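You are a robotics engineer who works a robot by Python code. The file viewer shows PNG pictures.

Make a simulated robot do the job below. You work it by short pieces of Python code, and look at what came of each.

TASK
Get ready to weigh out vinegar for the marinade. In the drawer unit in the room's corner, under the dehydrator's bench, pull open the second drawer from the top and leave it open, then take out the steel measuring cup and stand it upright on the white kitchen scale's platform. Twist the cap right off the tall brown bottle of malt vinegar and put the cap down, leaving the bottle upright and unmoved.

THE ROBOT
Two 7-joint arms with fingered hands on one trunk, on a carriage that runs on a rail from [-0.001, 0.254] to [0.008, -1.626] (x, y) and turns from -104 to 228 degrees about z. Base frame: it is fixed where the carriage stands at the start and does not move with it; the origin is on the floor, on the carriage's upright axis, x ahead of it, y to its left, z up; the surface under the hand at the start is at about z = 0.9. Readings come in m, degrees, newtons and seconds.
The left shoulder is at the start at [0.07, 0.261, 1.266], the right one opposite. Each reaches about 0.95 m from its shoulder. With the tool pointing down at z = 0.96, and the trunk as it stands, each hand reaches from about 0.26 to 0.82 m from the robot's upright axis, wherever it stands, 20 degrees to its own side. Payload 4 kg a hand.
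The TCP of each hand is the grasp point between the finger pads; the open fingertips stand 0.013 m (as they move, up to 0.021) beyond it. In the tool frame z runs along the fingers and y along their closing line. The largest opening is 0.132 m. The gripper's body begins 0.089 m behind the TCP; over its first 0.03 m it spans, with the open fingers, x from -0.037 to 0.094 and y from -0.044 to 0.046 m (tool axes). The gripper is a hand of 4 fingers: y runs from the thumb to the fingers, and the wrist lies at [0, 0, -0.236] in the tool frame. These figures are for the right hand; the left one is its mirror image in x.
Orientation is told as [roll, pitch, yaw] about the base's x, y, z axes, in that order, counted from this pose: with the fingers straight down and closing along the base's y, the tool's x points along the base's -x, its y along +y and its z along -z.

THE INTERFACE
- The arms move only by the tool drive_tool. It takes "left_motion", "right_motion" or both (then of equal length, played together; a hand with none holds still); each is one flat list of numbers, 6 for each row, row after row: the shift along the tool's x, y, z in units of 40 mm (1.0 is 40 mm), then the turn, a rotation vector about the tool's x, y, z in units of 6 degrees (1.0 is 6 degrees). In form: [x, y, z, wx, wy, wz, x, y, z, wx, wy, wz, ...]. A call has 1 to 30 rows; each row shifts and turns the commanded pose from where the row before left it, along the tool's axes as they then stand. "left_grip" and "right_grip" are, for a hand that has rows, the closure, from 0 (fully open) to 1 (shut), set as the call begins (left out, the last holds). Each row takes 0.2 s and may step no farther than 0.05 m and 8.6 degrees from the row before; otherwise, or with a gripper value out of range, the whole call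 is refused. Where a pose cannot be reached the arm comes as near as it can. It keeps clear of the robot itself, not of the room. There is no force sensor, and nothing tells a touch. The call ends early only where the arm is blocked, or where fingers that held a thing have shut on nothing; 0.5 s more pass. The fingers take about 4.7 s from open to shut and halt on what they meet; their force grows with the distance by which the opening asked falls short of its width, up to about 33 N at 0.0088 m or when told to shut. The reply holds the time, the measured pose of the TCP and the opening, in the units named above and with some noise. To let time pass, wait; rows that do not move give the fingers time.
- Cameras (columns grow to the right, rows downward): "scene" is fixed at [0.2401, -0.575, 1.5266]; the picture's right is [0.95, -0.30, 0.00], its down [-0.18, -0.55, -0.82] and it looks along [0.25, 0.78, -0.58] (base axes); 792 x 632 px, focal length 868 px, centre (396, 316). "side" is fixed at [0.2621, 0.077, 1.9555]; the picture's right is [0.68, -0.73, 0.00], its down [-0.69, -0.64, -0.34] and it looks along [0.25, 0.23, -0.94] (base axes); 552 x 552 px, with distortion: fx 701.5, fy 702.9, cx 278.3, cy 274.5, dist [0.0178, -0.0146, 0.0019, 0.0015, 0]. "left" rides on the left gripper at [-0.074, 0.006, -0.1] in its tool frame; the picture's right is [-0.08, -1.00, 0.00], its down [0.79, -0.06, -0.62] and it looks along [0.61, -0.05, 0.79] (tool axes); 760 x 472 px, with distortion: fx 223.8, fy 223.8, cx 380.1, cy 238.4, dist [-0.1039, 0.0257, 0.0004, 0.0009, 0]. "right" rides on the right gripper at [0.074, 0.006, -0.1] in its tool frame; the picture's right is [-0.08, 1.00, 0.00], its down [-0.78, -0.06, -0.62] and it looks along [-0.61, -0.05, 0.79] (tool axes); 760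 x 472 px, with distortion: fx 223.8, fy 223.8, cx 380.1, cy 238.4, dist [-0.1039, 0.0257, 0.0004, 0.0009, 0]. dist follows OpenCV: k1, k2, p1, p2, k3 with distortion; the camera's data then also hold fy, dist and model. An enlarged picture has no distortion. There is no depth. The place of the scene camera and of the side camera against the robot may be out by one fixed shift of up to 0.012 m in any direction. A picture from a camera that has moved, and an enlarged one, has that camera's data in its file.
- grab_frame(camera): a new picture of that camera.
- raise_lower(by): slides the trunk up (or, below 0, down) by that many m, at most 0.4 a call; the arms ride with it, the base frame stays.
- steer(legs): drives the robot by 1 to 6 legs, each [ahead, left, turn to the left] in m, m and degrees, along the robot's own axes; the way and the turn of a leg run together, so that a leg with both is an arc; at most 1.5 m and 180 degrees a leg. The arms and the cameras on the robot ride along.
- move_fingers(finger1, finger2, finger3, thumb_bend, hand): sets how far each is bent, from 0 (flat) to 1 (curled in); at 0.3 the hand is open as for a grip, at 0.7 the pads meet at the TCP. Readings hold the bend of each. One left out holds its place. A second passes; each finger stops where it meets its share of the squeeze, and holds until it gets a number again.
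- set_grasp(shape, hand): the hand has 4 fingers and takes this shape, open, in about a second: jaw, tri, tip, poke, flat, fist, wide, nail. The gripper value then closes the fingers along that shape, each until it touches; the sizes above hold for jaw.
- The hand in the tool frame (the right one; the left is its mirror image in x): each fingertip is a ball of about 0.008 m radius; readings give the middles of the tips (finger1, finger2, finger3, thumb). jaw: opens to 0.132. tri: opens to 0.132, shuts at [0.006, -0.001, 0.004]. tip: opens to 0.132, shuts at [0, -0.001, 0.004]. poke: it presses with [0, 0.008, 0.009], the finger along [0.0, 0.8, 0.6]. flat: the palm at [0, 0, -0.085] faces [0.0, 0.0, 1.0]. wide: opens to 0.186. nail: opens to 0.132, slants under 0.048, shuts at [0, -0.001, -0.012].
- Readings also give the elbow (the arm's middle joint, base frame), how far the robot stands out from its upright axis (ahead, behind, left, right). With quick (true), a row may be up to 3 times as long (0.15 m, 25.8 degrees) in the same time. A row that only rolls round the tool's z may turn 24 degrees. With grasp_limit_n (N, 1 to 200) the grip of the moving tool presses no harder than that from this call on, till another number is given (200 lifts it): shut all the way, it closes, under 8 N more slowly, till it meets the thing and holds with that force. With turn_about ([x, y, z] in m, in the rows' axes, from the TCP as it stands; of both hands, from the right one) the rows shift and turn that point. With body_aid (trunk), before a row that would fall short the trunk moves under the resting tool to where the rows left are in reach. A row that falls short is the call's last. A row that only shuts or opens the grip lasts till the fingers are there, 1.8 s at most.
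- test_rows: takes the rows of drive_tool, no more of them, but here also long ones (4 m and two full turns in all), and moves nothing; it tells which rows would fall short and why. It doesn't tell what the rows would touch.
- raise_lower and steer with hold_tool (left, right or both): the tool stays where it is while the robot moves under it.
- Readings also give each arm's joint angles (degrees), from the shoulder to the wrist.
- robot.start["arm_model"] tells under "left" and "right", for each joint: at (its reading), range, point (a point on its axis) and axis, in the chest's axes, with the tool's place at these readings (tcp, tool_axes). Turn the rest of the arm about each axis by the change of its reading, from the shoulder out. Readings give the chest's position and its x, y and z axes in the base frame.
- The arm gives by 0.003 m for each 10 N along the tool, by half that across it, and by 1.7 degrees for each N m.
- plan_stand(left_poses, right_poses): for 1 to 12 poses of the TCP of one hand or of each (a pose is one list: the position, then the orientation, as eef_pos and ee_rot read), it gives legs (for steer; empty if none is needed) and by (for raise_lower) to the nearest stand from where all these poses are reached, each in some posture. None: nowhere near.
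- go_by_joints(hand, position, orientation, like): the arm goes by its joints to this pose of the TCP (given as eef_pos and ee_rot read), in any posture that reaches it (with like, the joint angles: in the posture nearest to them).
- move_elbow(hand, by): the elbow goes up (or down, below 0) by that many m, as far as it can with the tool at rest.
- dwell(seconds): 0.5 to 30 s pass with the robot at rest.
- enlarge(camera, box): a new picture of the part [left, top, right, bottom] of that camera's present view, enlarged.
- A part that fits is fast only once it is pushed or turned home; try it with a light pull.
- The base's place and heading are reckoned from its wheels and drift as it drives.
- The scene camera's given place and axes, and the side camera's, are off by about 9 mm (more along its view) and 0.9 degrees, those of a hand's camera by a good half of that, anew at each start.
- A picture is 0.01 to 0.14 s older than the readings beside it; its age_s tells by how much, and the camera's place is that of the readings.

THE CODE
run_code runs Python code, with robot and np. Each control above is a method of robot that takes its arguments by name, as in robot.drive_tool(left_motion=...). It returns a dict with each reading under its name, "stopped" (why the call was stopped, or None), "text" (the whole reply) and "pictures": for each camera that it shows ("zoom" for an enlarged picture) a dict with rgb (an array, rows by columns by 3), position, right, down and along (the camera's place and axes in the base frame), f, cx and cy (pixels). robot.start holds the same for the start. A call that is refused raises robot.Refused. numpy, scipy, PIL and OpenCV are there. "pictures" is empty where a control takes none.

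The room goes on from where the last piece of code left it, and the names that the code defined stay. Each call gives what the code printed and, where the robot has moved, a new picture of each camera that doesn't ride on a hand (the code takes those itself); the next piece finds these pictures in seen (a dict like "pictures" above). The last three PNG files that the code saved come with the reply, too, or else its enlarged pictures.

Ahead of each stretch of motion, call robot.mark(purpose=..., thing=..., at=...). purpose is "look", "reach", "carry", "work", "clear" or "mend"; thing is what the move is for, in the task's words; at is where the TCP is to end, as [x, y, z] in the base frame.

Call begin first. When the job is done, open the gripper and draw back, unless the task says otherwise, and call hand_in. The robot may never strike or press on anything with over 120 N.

Request:
begin()

```text
The code runs in /workdir/runs/start0.
clock: 0.0
left_eef_pos: [0.5823, 0.261, 1.293]
left_ee_rot: [0.0, 0.0, 0.1]
left_gripper_width: 0.1318
left_shape: jaw
left_bend: [0.3, 0.3, 0.3, 0.3]
left_fingertips: [[-0.023, 0.0738, 0.0048], [-0.0011, 0.0747, 0.0047], [0.0225, 0.0733, 0.0053], [-0.0006, -0.0761, 0.0033]]
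left_joint angles: [119.4, 37.8, -96.9, 70.4, -71.5, 108.3, -55.7]
left_elbow: [0.3431, 0.4667, 1.4177]
right_eef_pos: [0.5735, 0.0343, 1.2925]
right_ee_rot: [-0.1, 0.0, -0.1]
right_gripper_width: 0.1319
right_shape: jaw
right_bend: [0.3, 0.3, 0.3, 0.3]
right_fingertips: [[0.0231, 0.0738, 0.0047], [0.0, 0.0737, 0.006], [-0.0227, 0.0734, 0.0048], [-0.0001, -0.075, 0.0036]]
right_joint angles: [116.6, 2.9, -83.6, 73.5, 114.0, -104.2, -14.9]
right_elbow: [0.402, -0.2522, 1.4369]
trunk travel left (down, up): [-0.743, 0.197]
robot x, y, heading: [-0.0001, -0.0004, -0.3]
stands out: [0.682, 0.219, 0.538, 1.837]
chest position: [0.0005, 0.0008, 1.2649]
chest axes: [[1.0, 0.0, 0.0], [0.0, 1.0, 0.0], [0.0, 0.0, 1.0]]
at 0 s; pictures: scene, side
```

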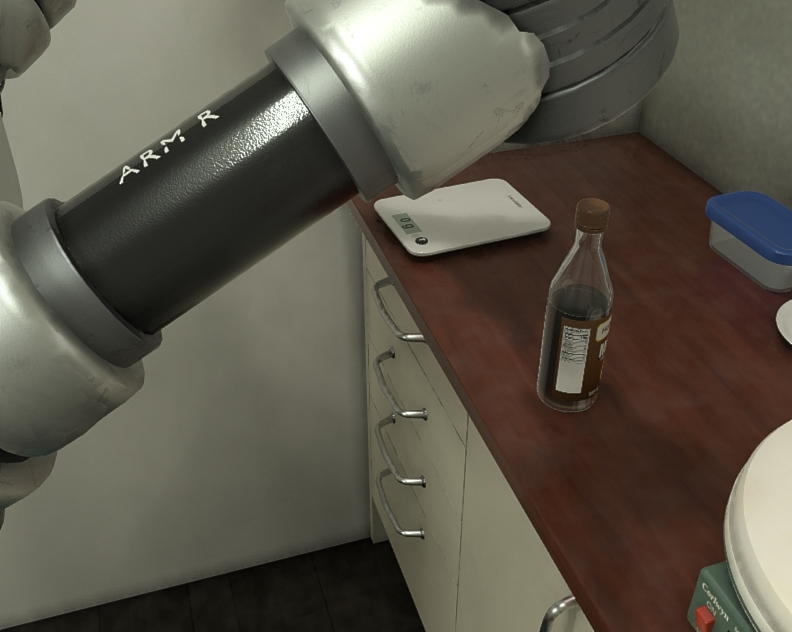

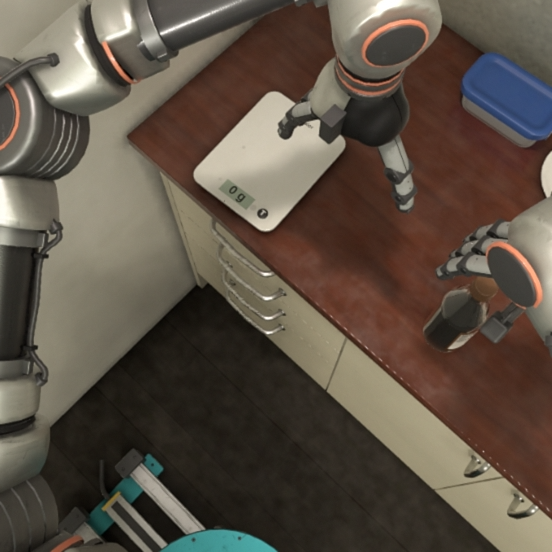

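```python
import json
s=robot.start
print(s.keys())
print(s['arm_model'])
for k,v in s['pictures'].items():
    print(k,{a:b for a,b in v.items() if a!='rgb'})
from PIL import Image
L=robot.grab_frame(camera='left');R=robot.grab_frame(camera='right')
print(L.keys())
for k,v in list(L['pictures'].items())+list(R['pictures'].items()):
    print(k,{a:b for a,b in v.items() if a!='rgb'})
    Image.fromarray(v['rgb']).save(k+'.png')
```

```text
dict_keys(['stopped', 'text', 'clock', 'left_eef_pos', 'left_ee_rot', 'left_gripper_width', 'left_shape', 'left_bend', 'left_fingertips', 'left_joint angles', 'left_elbow', 'right_eef_pos', 'right_ee_rot', 'right_gripper_width', 'right_shape', 'right_bend', 'right_fingertips', 'right_joint angles', 'right_elbow', 'trunk travel left (down, up)', 'robot x, y, heading', 'stands out', 'chest position', 'chest axes', 'pictures', 'arm_model'])
{'left': {'at': [119.44, 37.83, -96.87, 70.41, -71.54, 108.27, -55.74], 'range': [[-66.0, 170.0], [-23.0, 147.0], [-147.0, 147.0], [2.0, 144.0], [-164.0, 164.0], [-115.0, 115.0], [-172.0, 172.0]], 'point': [[0.07, 0.1879, 0.0], [0.07, 0.261, 0.0], [0.1469, 0.3296, 0.0434], [0.3447, 0.4649, 0.1508], [0.4419, 0.4349, 0.1934], [0.5821, 0.2615, 0.264], [0.5821, 0.2615, 0.209]], 'axis': [[0.0, -1.0, 0.0], [-0.4915, 0.0, 0.8709], [-0.6878, -0.6133, -0.3882], [0.4241, 0.0945, -0.9007], [-0.7856, 0.5332, -0.314], [0.5616, 0.8274, -0.0002], [-0.0003, 0.0005, 1.0]], 'slides': [False, False, False, False, False, False, False], 'tcp': [0.5821, 0.2614, 0.0276], 'tool_axes': [[-1.0, -0.0015, -0.0003], [-0.0015, 1.0, -0.0005], [0.0003, -0.0005, -1.0]]}, 'right': {'at': [116.61, 2.94, -83.59, 73.49, 113.98, -104.16, -14.9], 'range': [[-66.0, 170.0], [-23.0, 147.0], [-147.0, 147.0], [2.0, 144.0], [-164.0, 164.0], [-115.0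, 115.0], [-172.0, 172.0]], 'point': [[0.07, -0.188, 0.0], [0.07, -0.2611, 0.0], [0.1698, -0.2668, 0.05], [0.4025, -0.249, 0.1705], [0.4558, -0.1604, 0.2087], [0.5744, 0.0335, 0.2637], [0.5744, 0.0335, 0.2087]], 'axis': [[0.0, -1.0, 0.0], [0.448, 0.0, -0.8941], [0.8929, -0.0512, 0.4474], [-0.4503, -0.1115, 0.8859], [0.2494, 0.937, 0.2447], [0.9663, -0.2573, 0.0], [0.0001, 0.0001, -1.0]], 'slides': [False, False, False, False, False, False, False], 'tcp': [0.5744, 0.0335, 0.0274], 'tool_axes': [[-1.0, 0.0001, -0.0001], [0.0001, 1.0, 0.0001], [0.0001, 0.0001, -1.0]]}}
scene {'position': array([ 0.2401, -0.575 ,  1.5266]), 'right': array([ 0.9527, -0.304 ,  0.    ]), 'down': array([-0.1759, -0.5514, -0.8155]), 'along': array([ 0.2479,  0.7769, -0.5788]), 'f': 868.2, 'cx': 396.0, 'cy': 316.0, 'age_s': 0.067}
right {'position': array([0.5019, 0.0404, 1.392 ]), 'right': array([ 0.0759,  0.9971, -0.0011]), 'down': array([ 0.7852, -0.059 ,  0.6164]), 'along': array([ 0.6146, -0.0476, -0.7875]), 'f': 223.8, 'cx': 380.1, 'cy': 238.4, 'fy': 223.8, 'dist': array([-0.1039,  0.0257,  0.0004,  0.0009,  0.    ]), 'model': 'radial', 'age_s': 0.035}
left {'position': array([0.6562, 0.2684, 1.3931]), 'right': array([ 7.920e-02, -9.969e-01, -3.000e-04]), 'down': array([-0.7851, -0.0624,  0.6163]), 'along': array([-0.6144, -0.0486, -0.7875]), 'f': 223.8, 'cx': 380.1, 'cy': 238.4, 'fy': 223.8, 'dist': array([-0.1039,  0.0257,  0.0004,  0.0009,  0.    ]), 'model': 'radial', 'age_s': 0.022}
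side {'position': array([0.2621, 0.077 , 1.9555]), 'right': array([ 0.6818, -0.7315,  0.    ]), 'down': array([-0.6879, -0.6411, -0.3403]), 'along': array([ 0.249 ,  0.232 , -0.9403]), 'f': 701.5, 'cx': 278.3, 'cy': 274.5, 'fy': 702.9, 'dist': array([ 0.0178, -0.0146,  0.0019,  0.0015,  0.    ]), 'model': 'radial', 'age_s': 0.054}
dict_keys(['stopped', 'text', 'taken', 'pictures'])
left {'position': array([0.6562, 0.2684, 1.3931]), 'right': array([ 7.920e-02, -9.969e-01, -3.000e-04]), 'down': array([-0.7851, -0.0624,  0.6163]), 'along': array([-0.6144, -0.0486, -0.7875]), 'f': 223.8, 'cx': 380.1, 'cy': 238.4, 'fy': 223.8, 'dist': array([-0.1039,  0.0257,  0.0004,  0.0009,  0.    ]), 'model': 'radial', 'age_s': 0.022}
right {'position': array([0.5019, 0.0404, 1.392 ]), 'right': array([ 0.0759,  0.9971, -0.0011]), 'down': array([ 0.7852, -0.059 ,  0.6164]), 'along': array([ 0.6146, -0.0476, -0.7875]), 'f': 223.8, 'cx': 380.1, 'cy': 238.4, 'fy': 223.8, 'dist': array([-0.1039,  0.0257,  0.0004,  0.0009,  0.    ]), 'model': 'radial', 'age_s': 0.035}
at 0 s; pictures: left.png, right.png
```

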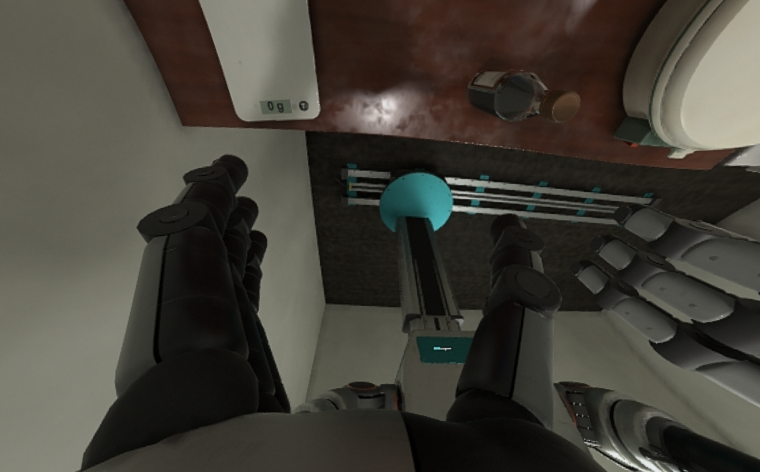

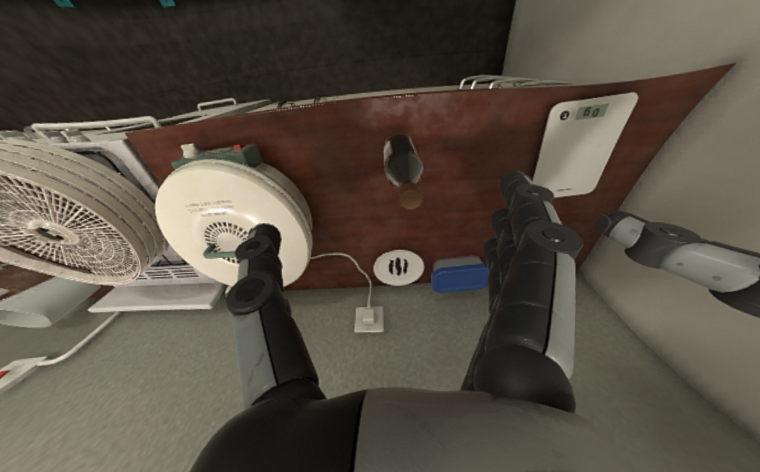

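```python
import cv2
from scipy.spatial.transform import Rotation as Rot
np.set_printoptions(precision=4,suppress=True,linewidth=150)
def ray(p,u,v):
    fx=p['f'];fy=p.get('fy',fx)
    if p.get('dist') is not None:
        K=np.array([[fx,0,p['cx']],[0,fy,p['cy']],[0,0,1.]])
        x,y=cv2.undistortPointsIter(np.array([[[u,v]]],float),K,np.array(p['dist'],float),None,None,(3,100,1e-9))[0,0]
    else: x=(u-p['cx'])/fx;y=(v-p['cy'])/fy
    d=np.array(p['right'])*x+np.array(p['down'])*y+np.array(p['along'])
    return np.array(p['position'],float),d/np.linalg.norm(d)
def onplane(p,u,v,val,ax=2):
    o,d=ray(p,u,v);return o+d*(val-o[ax])/d[ax]
def tri(*obs):
    A=np.zeros((3,3));b=np.zeros(3);rs=[ray(*o) for o in obs]
    for o,d in rs:
        M=np.eye(3)-np.outer(d,d);A+=M;b+=M@o
    X=np.linalg.solve(A,b)
    return X,[round(float(np.linalg.norm(np.cross(X-o,d))),4) for o,d in rs]
def proj(p,X):
    X=np.atleast_2d(np.array(X,float))-p['position']
    c=np.stack([X@p['right'],X@p['down'],X@p['along']],1)
    fx=p['f'];fy=p.get('fy',fx)
    K=np.array([[fx,0,p['cx']],[0,fy,p['cy']],[0,0,1.]])
    dist=np.array(p['dist'],float) if p.get('dist') is not None else np.zeros(5)
    return cv2.projectPoints(c,np.zeros(3),np.zeros(3),K,dist)[0][:,0]
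def zoom(cam,box,name=None):
    z=robot.enlarge(camera=cam,box=box)['pictures']['zoom']
    if name: Image.fromarray(z['rgb']).save(name+'.png')
    return z
def grab(cam,name=None):
    z=robot.grab_frame(camera=cam)['pictures'][cam]
    if name: Image.fromarray(z['rgb']).save(name+'.png')
    return z
P0=s['pictures']
z1=zoom('scene',[330,240,530,440],'z1')
z2=zoom('side',[180,200,330,350],'z2')
z3=zoom('right',[440,50,600,130],'z3')
for z in (z1,z2,z3): print(z['rgb'].shape,{a:b for a,b in z.items() if a!='rgb'})
```

```text
(632, 792, 3) {'position': array([ 0.2401, -0.575 ,  1.5266]), 'right': array([ 0.9527, -0.304 ,  0.    ]), 'down': array([-0.1759, -0.5514, -0.8155]), 'along': array([ 0.2479,  0.7769, -0.5788]), 'f': 2743.5, 'cx': 288.6, 'cy': 240.2, 'age_s': 0.067}
(552, 552, 3) {'position': array([0.2621, 0.077 , 1.9555]), 'right': array([ 0.6818, -0.7315,  0.    ]), 'down': array([-0.6879, -0.6411, -0.3403]), 'along': array([ 0.249 ,  0.232 , -0.9403]), 'f': 2580.5, 'cx': 361.8, 'cy': 274.3, 'age_s': 0.054}
(473, 760, 3) {'position': array([0.5019, 0.0404, 1.392 ]), 'right': array([ 0.0759,  0.9971, -0.0011]), 'down': array([ 0.7852, -0.059 ,  0.6164]), 'along': array([ 0.6146, -0.0476, -0.7875]), 'f': 929.3, 'cx': -256.4, 'cy': 905.2, 'age_s': 0.035}
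at 0 s; pictures: z1.png, z2.png, z3.png
```

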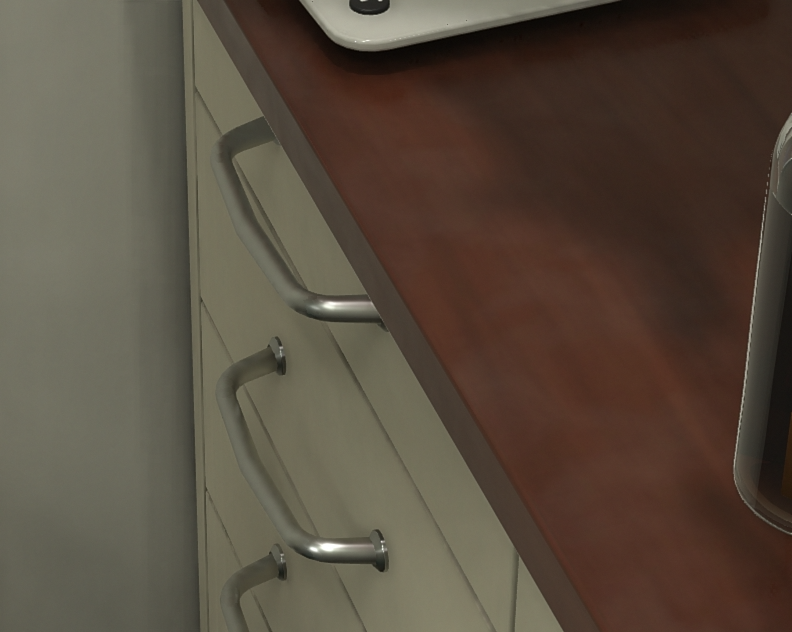

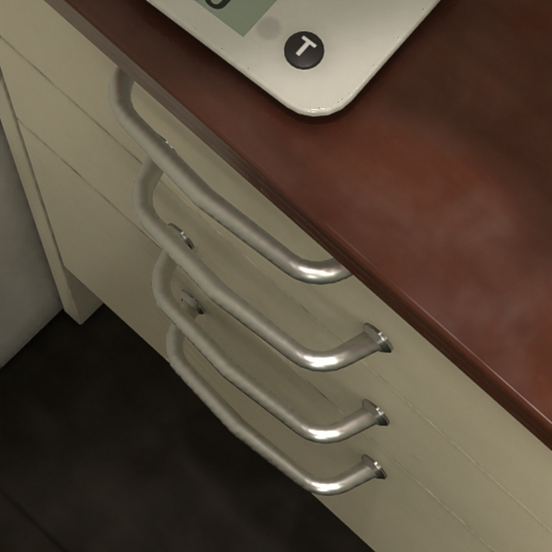

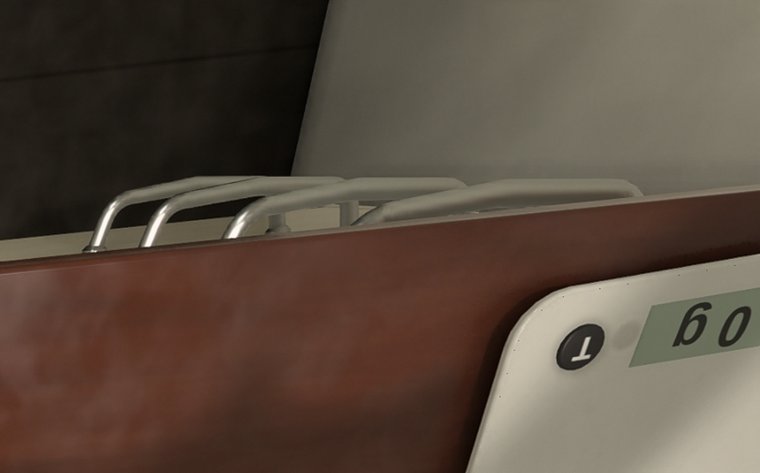

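```python
print('h2 near foot',tri((z1,380,550),(z2,378,338)))
print('h2 far foot',tri((z1,279,355),(z2,165,150)))
print('h3 far foot',tri((z1,280,562),(z2,181,236)))
print('h2 near bend',tri((z1,306,546),(z2,319,359)))
print('h1 near bend',tri((z1,305,303),(z2,315,272)))
print('h2 far bend',tri((z1,228,390),(z2,143,205)))
print('h2 mid',tri((z1,251,472),(z2,215,290)))
print('T',tri((z1,370,2),(z2,305,49),(z3,580,346)),tri((z1,370,2),(z2,305,49)),tri((z3,580,346),(P0['left'],303,105)))
print('corner',tri((P0['side'],128,137),(P0['right'],735,63),(P0['left'],183,125)))
print('cap',tri((P0['side'],484,288),(P0['scene'],593,205)),tri((P0['right'],410,199),(P0['left'],566,106)))
for nm,uv in [('side',(128,137)),('side',(345,328)),('side',(551,509)),('scene',(469,405)),('scene',(600,612)),('scene',(640,133))]:
    print(nm,uv,onplane(P0[nm],*uv,0.9))
print('floor wall',onplane(P0['scene'],0,629,0),onplane(P0['scene'],370,538,0),onplane(P0['side'],50,428,0),onplane(P0['side'],195,285,0))
za=zoom('scene',[480,180,700,430],'z1')
zb=zoom('right',[360,120,450,220],'z2')
zc=zoom('left',[455,50,595,140],'z3')
```

```text
h2 near foot (array([0.5922, 0.3745, 0.6225]), [0.0019, 0.0019])
h2 far foot (array([0.5915, 0.5363, 0.6245]), [0.0021, 0.0021])
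h3 far foot (array([0.5947, 0.5422, 0.4702]), [0.0032, 0.0032])
h2 near bend (array([0.5605, 0.3903, 0.6207]), [0.0033, 0.0033])
h1 near bend (array([0.5576, 0.3864, 0.7734]), [0.0028, 0.0028])
h2 far bend (array([0.5603, 0.5246, 0.6172]), [0.0031, 0.0031])
h2 mid (array([0.5531, 0.4616, 0.6126]), [0.0025, 0.0025])
T (array([0.5968, 0.4237, 0.9019]), [0.0024, 0.0068, 0.0088]) (array([0.6006, 0.4291, 0.9015]), [0.0018, 0.0018]) (array([0.592 , 0.4172, 0.898 ]), [0.0006, 0.0006])
corner (array([0.5443, 0.7019, 0.8816]), [0.0107, 0.0078, 0.003])
cap (array([0.6469, 0.0812, 1.1259]), [0.0032, 0.0032]) (array([0.6469, 0.0674, 1.1294]), [0.0028, 0.0028])
side (128, 137) [0.549  0.6984 0.9   ]
side (345, 328) [0.5477 0.2013 0.9   ]
side (551, 509) [ 0.5472 -0.1863  0.9   ]
scene (469, 405) [0.5333 0.0823 0.9   ]
scene (600, 612) [ 0.5412 -0.1966  0.9   ]
scene (640, 133) [1.0912 0.6688 0.9   ]
floor wall [-0.1973  0.6787  0.    ] [0.5782 0.6757 0.    ] [0.0264 0.7136 0.    ] [0.5884 0.7168 0.    ]
at 0 s; pictures: z1.png, z2.png, z3.png
```

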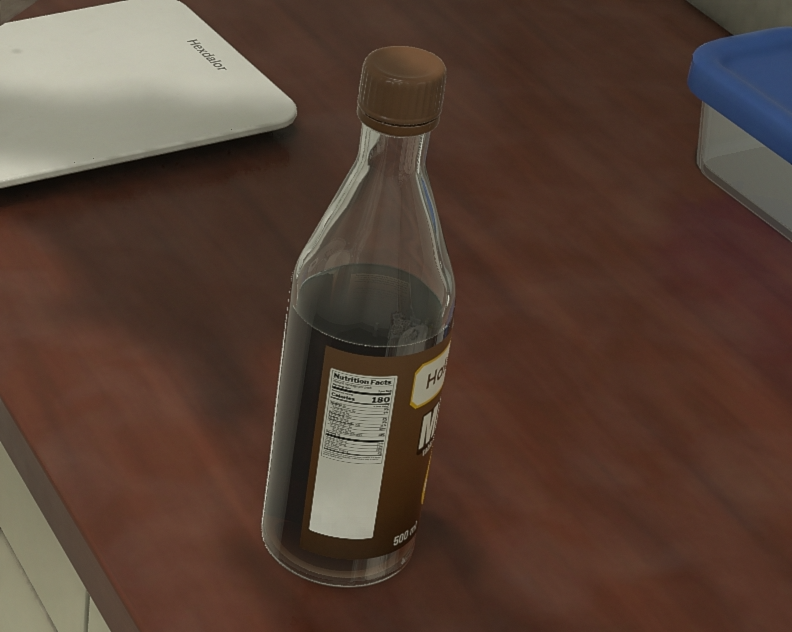

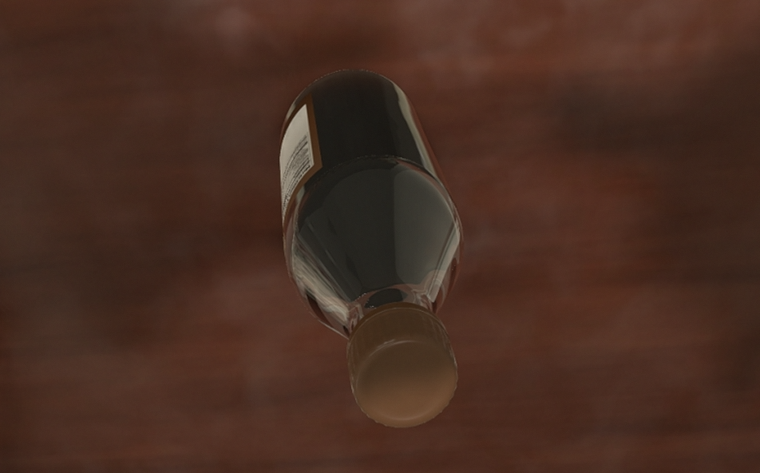

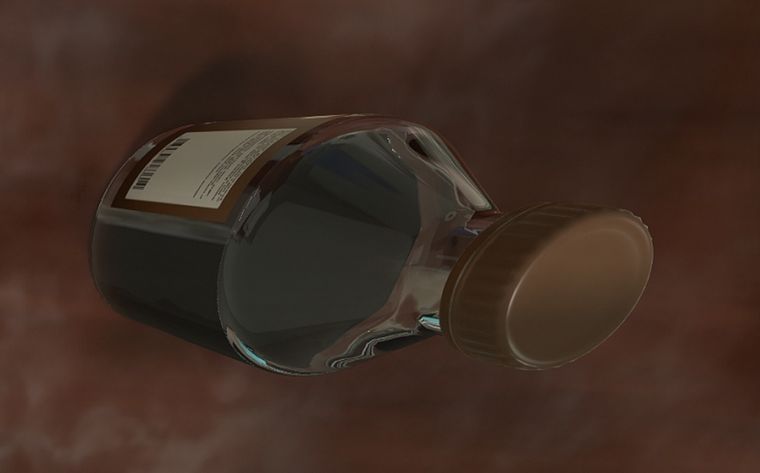

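```python
AM=s['arm_model']
R0=np.diag([-1.,1,-1])
def rpy2R(r): return Rot.from_euler('xyz',r,degrees=True).as_matrix()@R0
def R2rpy(R): return Rot.from_matrix(R@R0.T).as_euler('xyz',degrees=True)
def fk(h,q,chest=None):
    m=AM[h];T=np.eye(4);pts=[];axs=[]
    for i in range(7):
        p=np.array(m['point'][i]);a=np.array(m['axis'][i]);a=a/np.linalg.norm(a)
        pts.append(T[:3,:3]@p+T[:3,3]);axs.append(T[:3,:3]@a)
        Ri=Rot.from_rotvec(a*np.radians(q[i]-m['at'][i])).as_matrix()
        Ti=np.eye(4);Ti[:3,:3]=Ri;Ti[:3,3]=p-Ri@p;T=T@Ti
    tcp=T[:3,:3]@np.array(m['tcp'])+T[:3,3];R=T[:3,:3]@np.array(m['tool_axes']).T
    c=np.zeros(3) if chest is None else np.array(chest)
    return tcp+c,R,np.array(pts)+c,np.array(axs)
def ik(h,p,R,q0,chest,it=100):
    q=np.array(q0,float);rg=np.array(AM[h]['range'])
    for k in range(it):
        t,Rc,pts,axs=fk(h,q,chest)
        e=np.r_[p-t,0.3*Rot.from_matrix(R@Rc.T).as_rotvec()]
        if np.linalg.norm(e)<1e-4:break
        J=np.r_[np.cross(axs,t-pts).T,0.3*axs.T]
        dq=J.T@np.linalg.solve(J@J.T+1e-4*np.eye(6),e)
        dq*=min(1,0.3/np.abs(dq).max())
        q=np.clip(q+np.degrees(dq),rg[:,0],rg[:,1])
    return q,np.linalg.norm(e),pts
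def frame(z,y):
    z=np.array(z,float);z/=np.linalg.norm(z);y=np.array(y,float);y-=z*(y@z);y/=np.linalg.norm(y)
    return np.stack([np.cross(y,z),y,z],1)
ST=dict(s)
def pose(h): return np.array(ST[h+'_eef_pos']),rpy2R(ST[h+'_ee_rot'])
def rows_from(p0,Ra,poses):
    out=[];p=np.array(p0);R=Ra
    for pp,RR in poses:
        out+=list(R.T@(pp-p)/0.04)+list(np.degrees(Rot.from_matrix(R.T@RR).as_rotvec())/6);p=pp;R=RR
    return [float(x) for x in out]
def lin(p0,Ra,p1,Rb,step=0.04,ang=7.5,n=None):
    p0=np.array(p0,float);p1=np.array(p1,float)
    rv=Rot.from_matrix(Ra.T@Rb).as_rotvec()
    if n is None:n=int(max(1,np.ceil(np.linalg.norm(p1-p0)/step),np.ceil(np.degrees(np.linalg.norm(rv))/ang)))
    return [(p0+(p1-p0)*k/n,Ra@Rot.from_rotvec(rv*k/n).as_matrix()) for k in range(1,n+1)]
def sim(h,poses,q=None,chest=None,every=1):
    q=ST[h+'_joint angles'] if q is None else q;chest=ST['chest position'] if chest is None else chest
    for i,(p,R) in enumerate(poses):
        q,e,pts=ik(h,p,R,q,chest)
        if i%every==0 or i==len(poses)-1: print(i,p.round(3),R2rpy(R).round(0),q.round(0),'e%.4f'%e,'elb',pts[3].round(2),'wr',pts[5].round(2))
    return q
p,R=pose('left')
for sgn in (1,-1):
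    a=np.radians(30);Rh=frame([np.cos(a),0,-np.sin(a)],[0,0,sgn])
    print(R2rpy(Rh))
    Rm=lin(p,R,p,Rh,n=2)[0][1]
    path=lin(p,R,[0.43,0.38,0.98],Rm)+lin([0.43,0.38,0.98],Rm,[0.47,0.455,0.665],Rh)+lin([0.47,0.455,0.665],Rh,[0.553,0.455,0.62],Rh)+lin([0.553,0.455,0.62],Rh,[0.2,0.455,0.62],Rh)
    sim('left',path,every=3)
    t=robot.test_rows(left_motion=rows_from(p,R,path[:30]));print(t)
```

```text
[ 60.   0. -90.]
0 [0.567 0.273 1.262] [ 2. -2. -4.] [119.  42. -97.  80. -74. 105. -56.] e0.0000 elb [0.33 0.49 1.4 ] wr [0.56 0.26 1.5 ]
3 [0.521 0.309 1.168] [ 11.  -8. -17.] [ 115.   55. -100.  104.  -86.   96.  -58.] e0.0000 elb [0.29 0.55 1.36] wr [0.48 0.28 1.4 ]
6 [0.476 0.344 1.074] [ 20. -11. -31.] [ 111.   66. -105.  124. -104.   88.  -61.] e0.0000 elb [0.24 0.59 1.32] wr [0.4  0.3  1.29]
9 [0.43 0.38 0.98] [ 30. -13. -45.] [ 103.   77. -114.  138. -130.   79.  -64.] e0.0000 elb [0.18 0.62 1.28] wr [0.31 0.33 1.18]
12 [0.443 0.405 0.875] [ 41. -11. -61.] [  88.   75. -125.  134. -164.   67.  -62.] e0.0000 elb [0.19 0.62 1.24] wr [0.29 0.36 1.05]
15 [0.457 0.43  0.77 ] [ 51.  -7. -76.] [ -29.   35.   10.  114. -164.   37. -146.] e0.0002 elb [-0.05  0.48  0.98] wr [0.27 0.4  0.92]
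18 [0.47  0.455 0.665] [ 60.   0. -90.] [ -21.   40.   -6.   84. -164.    2. -156.] e0.0001 elb [-0.    0.5   0.98] wr [0.27 0.45 0.78]
21 [0.553 0.455 0.62 ] [ 60.   0. -90.] [   0.   38.  -21.   63. -164.   -4. -154.] e0.0001 elb [0.1  0.48 0.96] wr [0.35 0.45 0.74]
24 [0.435 0.455 0.62 ] [ 60.   0. -90.] [ -21.   37.   -7.   76. -163.   -7. -159.] e0.0000 elb [-0.01  0.48  0.97] wr [0.23 0.45 0.74]
27 [0.318 0.455 0.62 ] [ 60.   0. -90.] [ -38.   34.    0.   82. -163.  -15. -162.] e0.0000 elb [-0.09  0.47  1.  ] wr [0.11 0.45 0.74]
30 [0.2   0.455 0.62 ] [ 60.   0. -90.] [ -51.   31.    4.   81. -164.  -27. -163.] e0.0000 elb [-0.15  0.46  1.04] wr [-0.    0.45  0.74]
{'stopped': None, 'text': 'left hand would fall short: row 14 (row 14: joint 5 at its end (1 is at the shoulder); short by 0.034 m and 6.0 degrees; another posture of the arm reaches the last pose; with body_aid the robot looks for a place from which the rows are in reach)\nleft fingertips at the last pose, as now bent (base frame): [[0.28, 0.432, 0.682], [0.28, 0.455, 0.682], [0.28, 0.478, 0.682], [0.204, 0.455, 0.552]]', 'left hand would fall short': 'row 14 (row 14: joint 5 at its end (1 is at the shoulder); short by 0.034 m and 6.0 degrees; another posture of the arm reaches the last pose; with body_aid the robot looks for a place from which the rows are in reach)', 'left fingertips at the last pose, as now bent (base frame)': [[0.28, 0.432, 0.682], [0.28, 0.455, 0.682], [0.28, 0.478, 0.682], [0.204, 0.455, 0.552]], 'pictures': {}}
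[-60.   0.  90.]
0 [0.567 0.273 1.262] [-2. -2.  4.] [118.  44. -96.  80. -72. 103. -49.] e0.0000 elb [0.33 0.5  1.4 ] wr [0.56 0.28 1.5 ]
3 [0.521 0.309 1.168] [-11.  -8.  17.] [112.  63. -97. 103. -78.  87. -33.] e0.0000 elb [0.26 0.58 1.34] wr [0.48 0.34 1.4 ]
6 [0.476 0.344 1.074] [-20. -11.  31.] [ 105.   81. -101.  120.  -90.   69.  -22.] e0.0000 elb [0.16 0.62 1.28] wr [0.4  0.39 1.29]
9 [0.43 0.38 0.98] [-30. -13.  45.] [  95.   96. -110.  128. -106.   47.  -12.] e0.0000 elb [0.06 0.64 1.25] wr [0.31 0.43 1.18]
12 [0.443 0.405 0.875] [-41. -11.  61.] [  90.   91. -124.  123. -145.   26.   31.] e0.0000 elb [0.09 0.63 1.25] wr [0.29 0.45 1.05]
15 [0.457 0.43  0.77 ] [-51.  -7.  76.] [ -25.   64.  -10.  109. -164.   20.   36.] e0.0001 elb [0.03 0.59 1.1 ] wr [0.27 0.46 0.92]
18 [0.47  0.455 0.665] [-60.   0.  90.] [ -21.   40.   -6.   84. -164.    2.   24.] e0.0001 elb [-0.    0.5   0.98] wr [0.27 0.46 0.78]
21 [0.553 0.455 0.62 ] [-60.   0.  90.] [   0.   38.  -21.   63. -164.   -4.   27.] e0.0001 elb [0.1  0.48 0.96] wr [0.35 0.46 0.74]
24 [0.435 0.455 0.62 ] [-60.   0.  90.] [ -21.   37.   -7.   76. -163.   -7.   21.] e0.0000 elb [-0.01  0.48  0.97] wr [0.23 0.46 0.74]
27 [0.318 0.455 0.62 ] [-60.   0.  90.] [ -38.   34.    0.   82. -163.  -15.   18.] e0.0000 elb [-0.09  0.47  1.  ] wr [0.11 0.46 0.74]
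30 [0.2   0.455 0.62 ] [-60.   0.  90.] [ -51.   31.    4.   81. -164.  -27.   17.] e0.0000 elb [-0.15  0.46  1.04] wr [-0.    0.46  0.74]
{'stopped': None, 'text': 'left hand would fall short: row 14 (row 14: joint 5 at its end (1 is at the shoulder); short by 0.008 m and 1.0 degrees; another posture of the arm reaches the last pose; with body_aid the robot looks for a place from which the rows are in reach)\nleft fingertips at the last pose, as now bent (base frame): [[0.207, 0.478, 0.553], [0.207, 0.455, 0.553], [0.207, 0.432, 0.553], [0.281, 0.455, 0.684]]', 'left hand would fall short': 'row 14 (row 14: joint 5 at its end (1 is at the shoulder); short by 0.008 m and 1.0 degrees; another posture of the arm reaches the last pose; with body_aid the robot looks for a place from which the rows are in reach)', 'left fingertips at the last pose, as now bent (base frame)': [[0.207, 0.478, 0.553], [0.207, 0.455, 0.553], [0.207, 0.432, 0.553], [0.281, 0.455, 0.684]], 'pictures': {}}
at 0 s; pictures: scene, side
```

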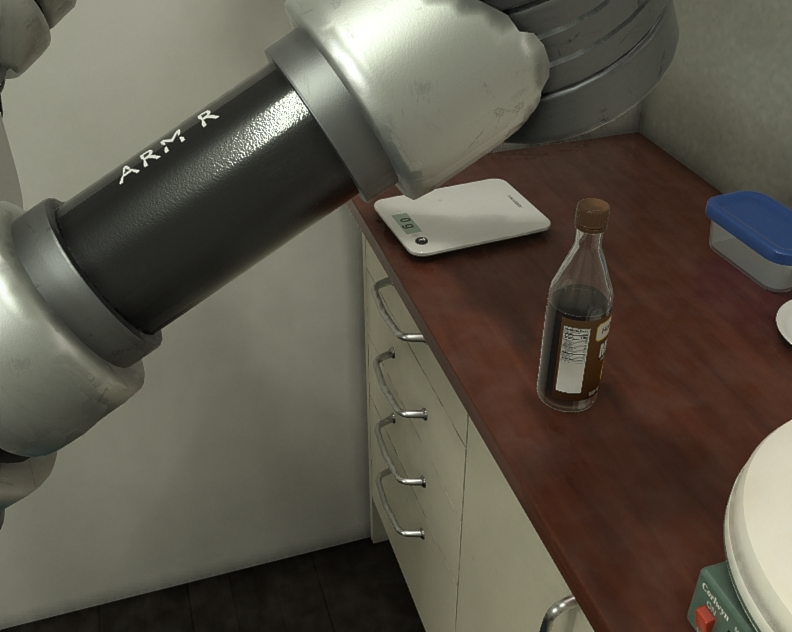

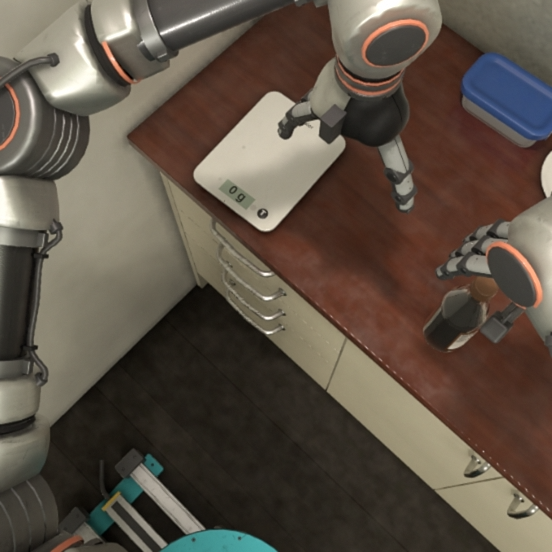

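```python
def postures(h,p,R,chest,n=150,seed=0):
    rng=np.random.default_rng(seed);rg=np.array(AM[h]['range']);out=[]
    for k in range(n):
        q,e,pts=ik(h,np.array(p,float),R,rng.uniform(rg[:,0],rg[:,1]),chest,it=60)
        if e<5e-4: out.append((q,pts[3],np.min(np.minimum(q-rg[:,0],rg[:,1]-q))))
    return out
def showp(o,k=7):
    for sg in (1,-1):
        oo=sorted([x for x in o if np.sign(x[0][5])==sg],key=lambda x:x[0][2])
        for x in oo[::max(1,len(oo)//k)]: print('  ',x[0].round(0),x[1].round(2),round(x[2]))
ch=[0,-0.12,1.265]
for tilt in (30,45):
    a=np.radians(tilt);Rh=frame([np.cos(a),0,-np.sin(a)],[0,0,1])
    for x in (0.553,0.2):
        print(tilt,x);showp(postures('left',[x,0.455,0.62],Rh,ch,n=60))
print('cup');showp(postures('left',[0.4,0.45,0.6],rpy2R([0,0,-60]),ch,n=60))
print('bottle');showp(postures('left',[0.647,0.07,0.97],frame([1,-0.8,-0.2],[0.8,1,0]),ch,n=60))
```

```text
30 0.553
   [ 24.  52. -80.  61. 101.  28. -20.] [0.18 0.41 1.04] 59
   [ 22.  52. -75.  61.  99.  26. -20.] [0.17 0.41 1.03] 59
   [  9.  47. -48.  62.  83.  16. -21.] [0.13 0.4  1.  ] 60
   [  2.  37. -28.  55.  34.  12.  12.] [0.11 0.36 0.96] 53
   [  5.  21.  13.  36. -54.  29.  60.] [0.13 0.28 0.92] 34
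   [  6.  20.  17.  36. -59.  30.  61.] [0.13 0.28 0.92] 34
   [  8.  17.  29.  35. -73.  34.  63.] [0.14 0.27 0.92] 33
   [  18.    9.   71.   35. -116.   49.   62.] [0.19 0.23 0.92] 32
   [  21.    7.   82.   36. -126.   52.   60.] [0.2  0.22 0.93] 30
   [  37.    7.  126.   43. -164.   64.   46.] [0.28 0.21 0.96] 0
   [  37.    7.  126.   43. -164.   64.   46.] [0.28 0.21 0.96] 0
   [  47.   43. -147.   35.  -68.  -47. -153.] [0.26 0.38 1.05] 0
   [  35.   48. -105.   34. -101.  -36. -155.] [0.22 0.4  1.04] 17
   [  22.   49.  -64.   38. -137.  -26. -148.] [0.18 0.4  1.02] 24
   [   5.   42.  -19.   54.  152.  -12. -107.] [0.13 0.38 0.99] 12
   [  1.  35.  -6.  61. 107. -12. -74.] [0.1  0.35 0.96] 57
   [  0.  30.   3.  62.  94. -17. -69.] [0.1  0.33 0.94] 53
   [  1.  23.  14.  62.  83. -25. -70.] [0.11 0.3  0.93] 46
   [ 21.   5.  65.  58.  48. -54. -91.] [0.21 0.2  0.93] 28
   [  42.    9.  110.   51.   15.  -66. -117.] [0.31 0.23 0.99] 32
   [  47.   14.  125.   48.    3.  -66. -125.] [0.32 0.26 1.01] 22
   [  52.   22.  147.   43.  -15.  -64. -136.] [0.32 0.3  1.04] 0
30 0.2
   [  17.   60. -127.   82.  110.   81.  -16.] [0.11 0.45 1.06] 20
   [   7.   63. -111.   82.  104.   75.  -18.] [0.08 0.46 1.07] 36
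   [-43.  53. -31.  82.  70.  45. -16.] [-0.07  0.43  1.07] 23
   [-25.   3.  58.  57. -76.  61.  58.] [-0.07  0.19  0.92] 26
   [  -9.   -1.   92.   58. -109.   80.   57.] [0.01 0.16 0.9 ] 22
   [145. 121. 133.  82.  81.  53. -19.] [-0.03  0.45  1.08] 14
   [138. 125. 145.  82.  73.  47. -17.] [-0.06  0.44  1.08] 2
   [  19.    9.  146.   66. -164.  105.   36.] [0.16 0.22 0.91] 0
   [  19.    9.  146.   66. -164.  105.   36.] [0.16 0.22 0.91] 0
   [ -46.   26.   26.   77.  146.  -33. -119.] [-0.15  0.32  1.02] 18
   [ -40.   13.   40.   81.  115.  -42. -101.] [-0.14  0.25  0.97] 26
   [-11.  -3.  82.  82.  72. -79. -99.] [0.   0.15 0.9 ] 20
   [  -5.   -3.   91.   81.   65.  -85. -101.] [0.04 0.15 0.89] 20
   [ 148.  122.  137.   58. -118.  -54. -170.] [-0.02  0.45  1.07] 2
   [  28.   22.  147.   70.    1. -108. -140.] [0.2  0.3  0.95] 0
   [  28.   22.  147.   70.    1. -108. -140.] [0.2  0.3  0.95] 0
   [  28.   22.  147.   70.    1. -108. -140.] [0.2  0.3  0.95] 0
45 0.553
   [  62.   45. -146.   66.  133.   33.   -9.] [0.3  0.39 1.11] 1
   [ 32.  56. -76.  60. 164.   3. -82.] [0.2  0.43 1.07] 0
   [  7.  45. -41.  53. -16.   4.  74.] [0.13 0.39 0.99] 51
   [  4.  36. -12.  44. -72.  18. 105.] [0.12 0.35 0.96] 42
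   [  4.  27.  11.  44. -96.  28. 107.] [0.12 0.32 0.94] 42
   [  17.    8.   66.   48. -142.   50.   90.] [0.19 0.22 0.92] 22
   [  31.    2.   98.   53. -164.   58.   73.] [0.26 0.19 0.95] 0
   [ 55.  10. 146.  60. 164.  59.  42.] [0.35 0.22 1.03] 0
   [ 55.  10. 146.  60. 164.  59.  42.] [0.35 0.22 1.03] 0
   [  58.   46. -147.   44.  -83.  -28. -147.] [0.28 0.4  1.1 ] 0
   [  57.   47. -146.   44.  -84.  -28. -147.] [0.28 0.4  1.1 ] 1
   [  54.   49. -134.   44.  -93.  -24. -147.] [0.27 0.41 1.09] 13
   [  44.   53. -106.   45. -118.  -15. -142.] [0.24 0.42 1.08] 30
   [  34.   55.  -80.   51. -155.   -6. -121.] [0.21 0.43 1.07] 9
   [  6.  46. -42.  58.   9.  -2.  49.] [0.12 0.39 0.99] 56
   [  2.  40. -24.  66.  43. -14.   3.] [0.11 0.37 0.97] 63
   [  2.  25.   6.  66.  47. -31. -30.] [0.11 0.3  0.93] 48
   [  3.  22.  12.  66.  46. -35. -35.] [0.12 0.29 0.92] 45
   [ 21.   4.  56.  62.  26. -54. -69.] [0.22 0.19 0.93] 27
   [  47.    5.  103.   56.   -3.  -60. -102.] [0.33 0.2  1.01] 28
   [  52.    8.  115.   54.  -11.  -59. -110.] [0.35 0.22 1.03] 31
   [  61.   21.  147.   49.  -35.  -51. -128.] [0.36 0.29 1.08] 0
45 0.2
   [  27.   69. -128.   94.  115.   61.  -23.] [0.12 0.48 1.12] 19
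   [-29.  71. -55.  95. 104.  41. -32.] [0.02 0.49 1.13] 37
   [-54.  40.   0.  92.  51.   7. -11.] [-0.14  0.38  1.07] 12
   [-31.   4.  53.  71. -93.  52.  81.] [-0.1   0.19  0.94] 27
   [  -9.   -5.   90.   73. -124.   77.   72.] [0.01 0.14 0.9 ] 18
   [  21.    2.  134.   79. -164.   98.   46.] [0.18 0.18 0.91] 0
   [142. 111. 138.  95. 101.  36. -33.] [-0.01  0.48  1.13] 9
   [ -54.   44.   10.   88.  154.   -9. -109.] [-0.12  0.41  1.09] 10
   [-53.  34.  14.  95. 100. -10. -65.] [-0.15  0.36  1.06] 13
   [-12.  -6.  75.  93.  55. -76. -84.] [0.   0.13 0.9 ] 17
   [ -5.  -7.  82.  92.  50. -81. -88.] [0.04 0.13 0.89] 16
   [  39.   25.  147.   79.  -17.  -98. -145.] [0.26 0.31 0.99] 0
   [  39.   25.  147.   79.  -17.  -98. -145.] [0.26 0.31 0.99] 0
cup
   [  60.   57. -137.   58.  -49.   22. -169.] [0.25 0.44 1.13] 3
   [  48.   60. -111.   56.  -70.   31. -161.] [0.22 0.45 1.11] 11
   [  30.   60.  -78.   55.  -89.   41. -159.] [0.18 0.45 1.09] 13
   [   2.   44.   -9.   58. -129.   64. -168.] [0.11 0.4  1.  ] 4
   [   2.   43.   -6.   58. -131.   65. -169.] [0.11 0.39 0.99] 3
   [   3.   22.   32.   64. -163.   79.  172.] [0.11 0.3  0.93] 0
   [   3.   21.   33.   64. -164.   79.  171.] [0.12 0.29 0.93] 0
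   [ 31.  -2.  89.  75. 147.  75. 130.] [0.27 0.16 0.95] 17
   [ 51.  -1. 118.  78. 129.  60. 112.] [0.35 0.16 1.02] 22
   [ 52.  -0. 121.  78. 127.  58. 111.] [0.36 0.17 1.03] 23
   [ 61.   5. 134.  79. 120.  49. 103.] [0.38 0.19 1.06] 13
   [  69.   54. -147.   80.   79.  -15.   72.] [0.28 0.43 1.16] 0
   [  69.   54. -147.   80.   79.  -15.   72.] [0.28 0.43 1.16] 0
   [  69.   54. -147.   80.   79.  -15.   72.] [0.28 0.43 1.16] 0
   [  9.  56. -46.  79.  56. -55.  46.] [0.13 0.44 1.04] 60
   [ -0.  30.  -0.  74.  31. -76.  22.] [0.1  0.33 0.94] 39
   [  6.  16.  20.  70.  13. -82.   6.] [0.13 0.25 0.91] 33
   [ 38.  -2.  82.  59. -41. -70. -33.] [0.3  0.16 0.97] 21
   [ 67.  14. 147.  55. -99. -36. -47.] [0.39 0.25 1.1 ] 0
bottle
   [  71.   58. -101.  114.  135.   24.   29.] [0.28 0.44 1.19] 29
   [ 48.  58. -69. 110. 164.  10.  -8.] [0.24 0.44 1.13] 0
   [  42.   57.  -61.  103. -164.    3.  -42.] [0.23 0.44 1.11] 0
   [  42.   57.  -61.  103. -164.    3.  -42.] [0.23 0.44 1.11] 0
   [ 20.  47. -47.  99. -36.   1. 172.] [0.18 0.4  1.02] 0
   [  14.   39.  -29.   94.  -77.   15. -153.] [0.17 0.37 0.98] 19
   [  18.  -21.   41.   97. -128.   80. -172.] [0.2  0.02 0.93] 0
   [  18.  -21.   41.   97. -128.   80. -172.] [0.2  0.02 0.93] 0
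   [  93.   47. -143.   94.  -79.  -43.  -98.] [0.34 0.4  1.25] 4
   [  56.   58.  -87.   94. -103.  -15.  -97.] [0.26 0.44 1.14] 50
   [ 20.  47. -47. 101. -27.  -1. 163.] [0.18 0.4  1.02] 9
   [  6.  15.  -6. 116.  54. -44.  58.] [0.14 0.23 0.91] 28
   [ 17. -23.  28. 114.  45. -82.  28.] [0.2  0.01 0.94] 0
   [  96.  -21.  136.  102.  -23. -103.  -50.] [0.43 0.03 1.28] 2
   [101. -13. 147. 100. -32. -98. -59.] [0.44 0.07 1.31] 0
at 0 s; pictures: none, as the robot has not moved
```

```python
from scipy.interpolate import CubicSpline,PchipInterpolator
def bez(ctrl,t):
    c=[np.array(x,float) for x in ctrl]
    while len(c)>1:c=[c[i]*(1-t)+c[i+1]*t for i in range(len(c)-1)]
    return c[0]
def curve(ctrl,Ra,Rb,step=0.04,ang=7.5,t0=0,t1=1,rv=None):
    if rv is None: rv=Rot.from_matrix(Ra.T@Rb).as_rotvec()
    ts=np.linspace(0,1,401);P=np.array([bez(ctrl,t) for t in ts])
    sl=np.r_[0,np.cumsum(np.linalg.norm(np.diff(P,axis=0),axis=1))]
    u=np.clip((sl/sl[-1]-t0)/(t1-t0),0,1)
    cost=np.r_[0,np.cumsum(np.maximum(np.diff(sl)/step,np.diff(u)*np.degrees(np.linalg.norm(rv))/ang))]
    n=int(np.ceil(cost[-1]));out=[]
    for k in range(1,n+1):
        t=np.interp(cost[-1]*k/n,cost,ts);uu=np.interp(t,ts,u)
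        out.append((bez(ctrl,t),Ra@Rot.from_rotvec(rv*uu).as_matrix()))
    return out
def test(h,path,p=None,R=None):
    if p is None:p,R=pose(h)
    k=int(np.ceil(len(path)/30));pp=path[::-1][::k][::-1]
    t=robot.test_rows(**{h+'_motion':rows_from(p,R,pp)});print(len(path),k,t['text'].split('\n')[0])
off=np.array([0,0.10,0])
p,R=pose('left')
for tilt in (20,30,40):
  for sgn in (1,-1):
    a=np.radians(tilt);Rh=frame([np.cos(a),0,-np.sin(a)],[0,0,sgn]);H=np.array([0.553,0.455,0.62])+off
    pre=H-Rh[:,2]*0.09
    path=curve([p,[0.40,0.45,1.1],[0.38,0.555,0.76],pre],R,Rh)
    n=len(path)
    path+=lin(pre,Rh,H,Rh)+lin(H,Rh,H-[0.36,0,0],Rh)
    print(tilt,sgn,n);test('left',path)
```

```text
20 1 20
32 2 left hand would fall short: row 7, 8, 9, 10, 11, 12, 13, 14, 15, 16 (row 7: joint 3, 5 at its end (1 is at the shoulder); short by 0.037 m and 5.0 degrees; another posture of the arm reaches the last pose; with body_aid the robot looks for a place from which the rows are in reach)
20 -1 20
32 2 left hand would fall short: row 8, 9, 10, 11, 12, 13, 14, 15, 16 (row 8: joint 2, 3 at its end (1 is at the shoulder); short by 0.064 m and 9.0 degrees; another posture of the arm reaches the last pose; with body_aid the robot looks for a place from which the rows are in reach)
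30 1 19
31 2 left hand would fall short: row 8, 9, 10, 11, 12, 13, 14, 15, 16 (row 8: joint 3, 5 at its end (1 is at the shoulder); short by 0.057 m and 8.0 degrees; another posture of the arm reaches the last pose; with body_aid the robot looks for a place from which the rows are in reach)
30 -1 19
31 2 left hand would fall short: row 8, 9, 10, 11, 12, 13, 14, 15, 16 (row 8: joint 2, 3 at its end (1 is at the shoulder); short by 0.026 m and 4.0 degrees; another posture of the arm reaches the last pose; with body_aid the robot looks for a place from which the rows are in reach)
40 1 19
31 2 left hand would fall short: row 8, 9, 10, 11, 12, 13, 14, 15, 16 (row 8: joint 5 at its end (1 is at the shoulder); short by 0.009 m and 1.0 degrees; another posture of the arm reaches the last pose; with body_aid the robot looks for a place from which the rows are in reach)
40 -1 19
31 2 left hand would fall short: row 9 (row 9: joint 3, 5 at its end (1 is at the shoulder); short by 0.057 m and 7.0 degrees; another posture of the arm reaches the last pose; with body_aid the robot looks for a place from which the rows are in reach)
at 0 s; pictures: scene, side
```

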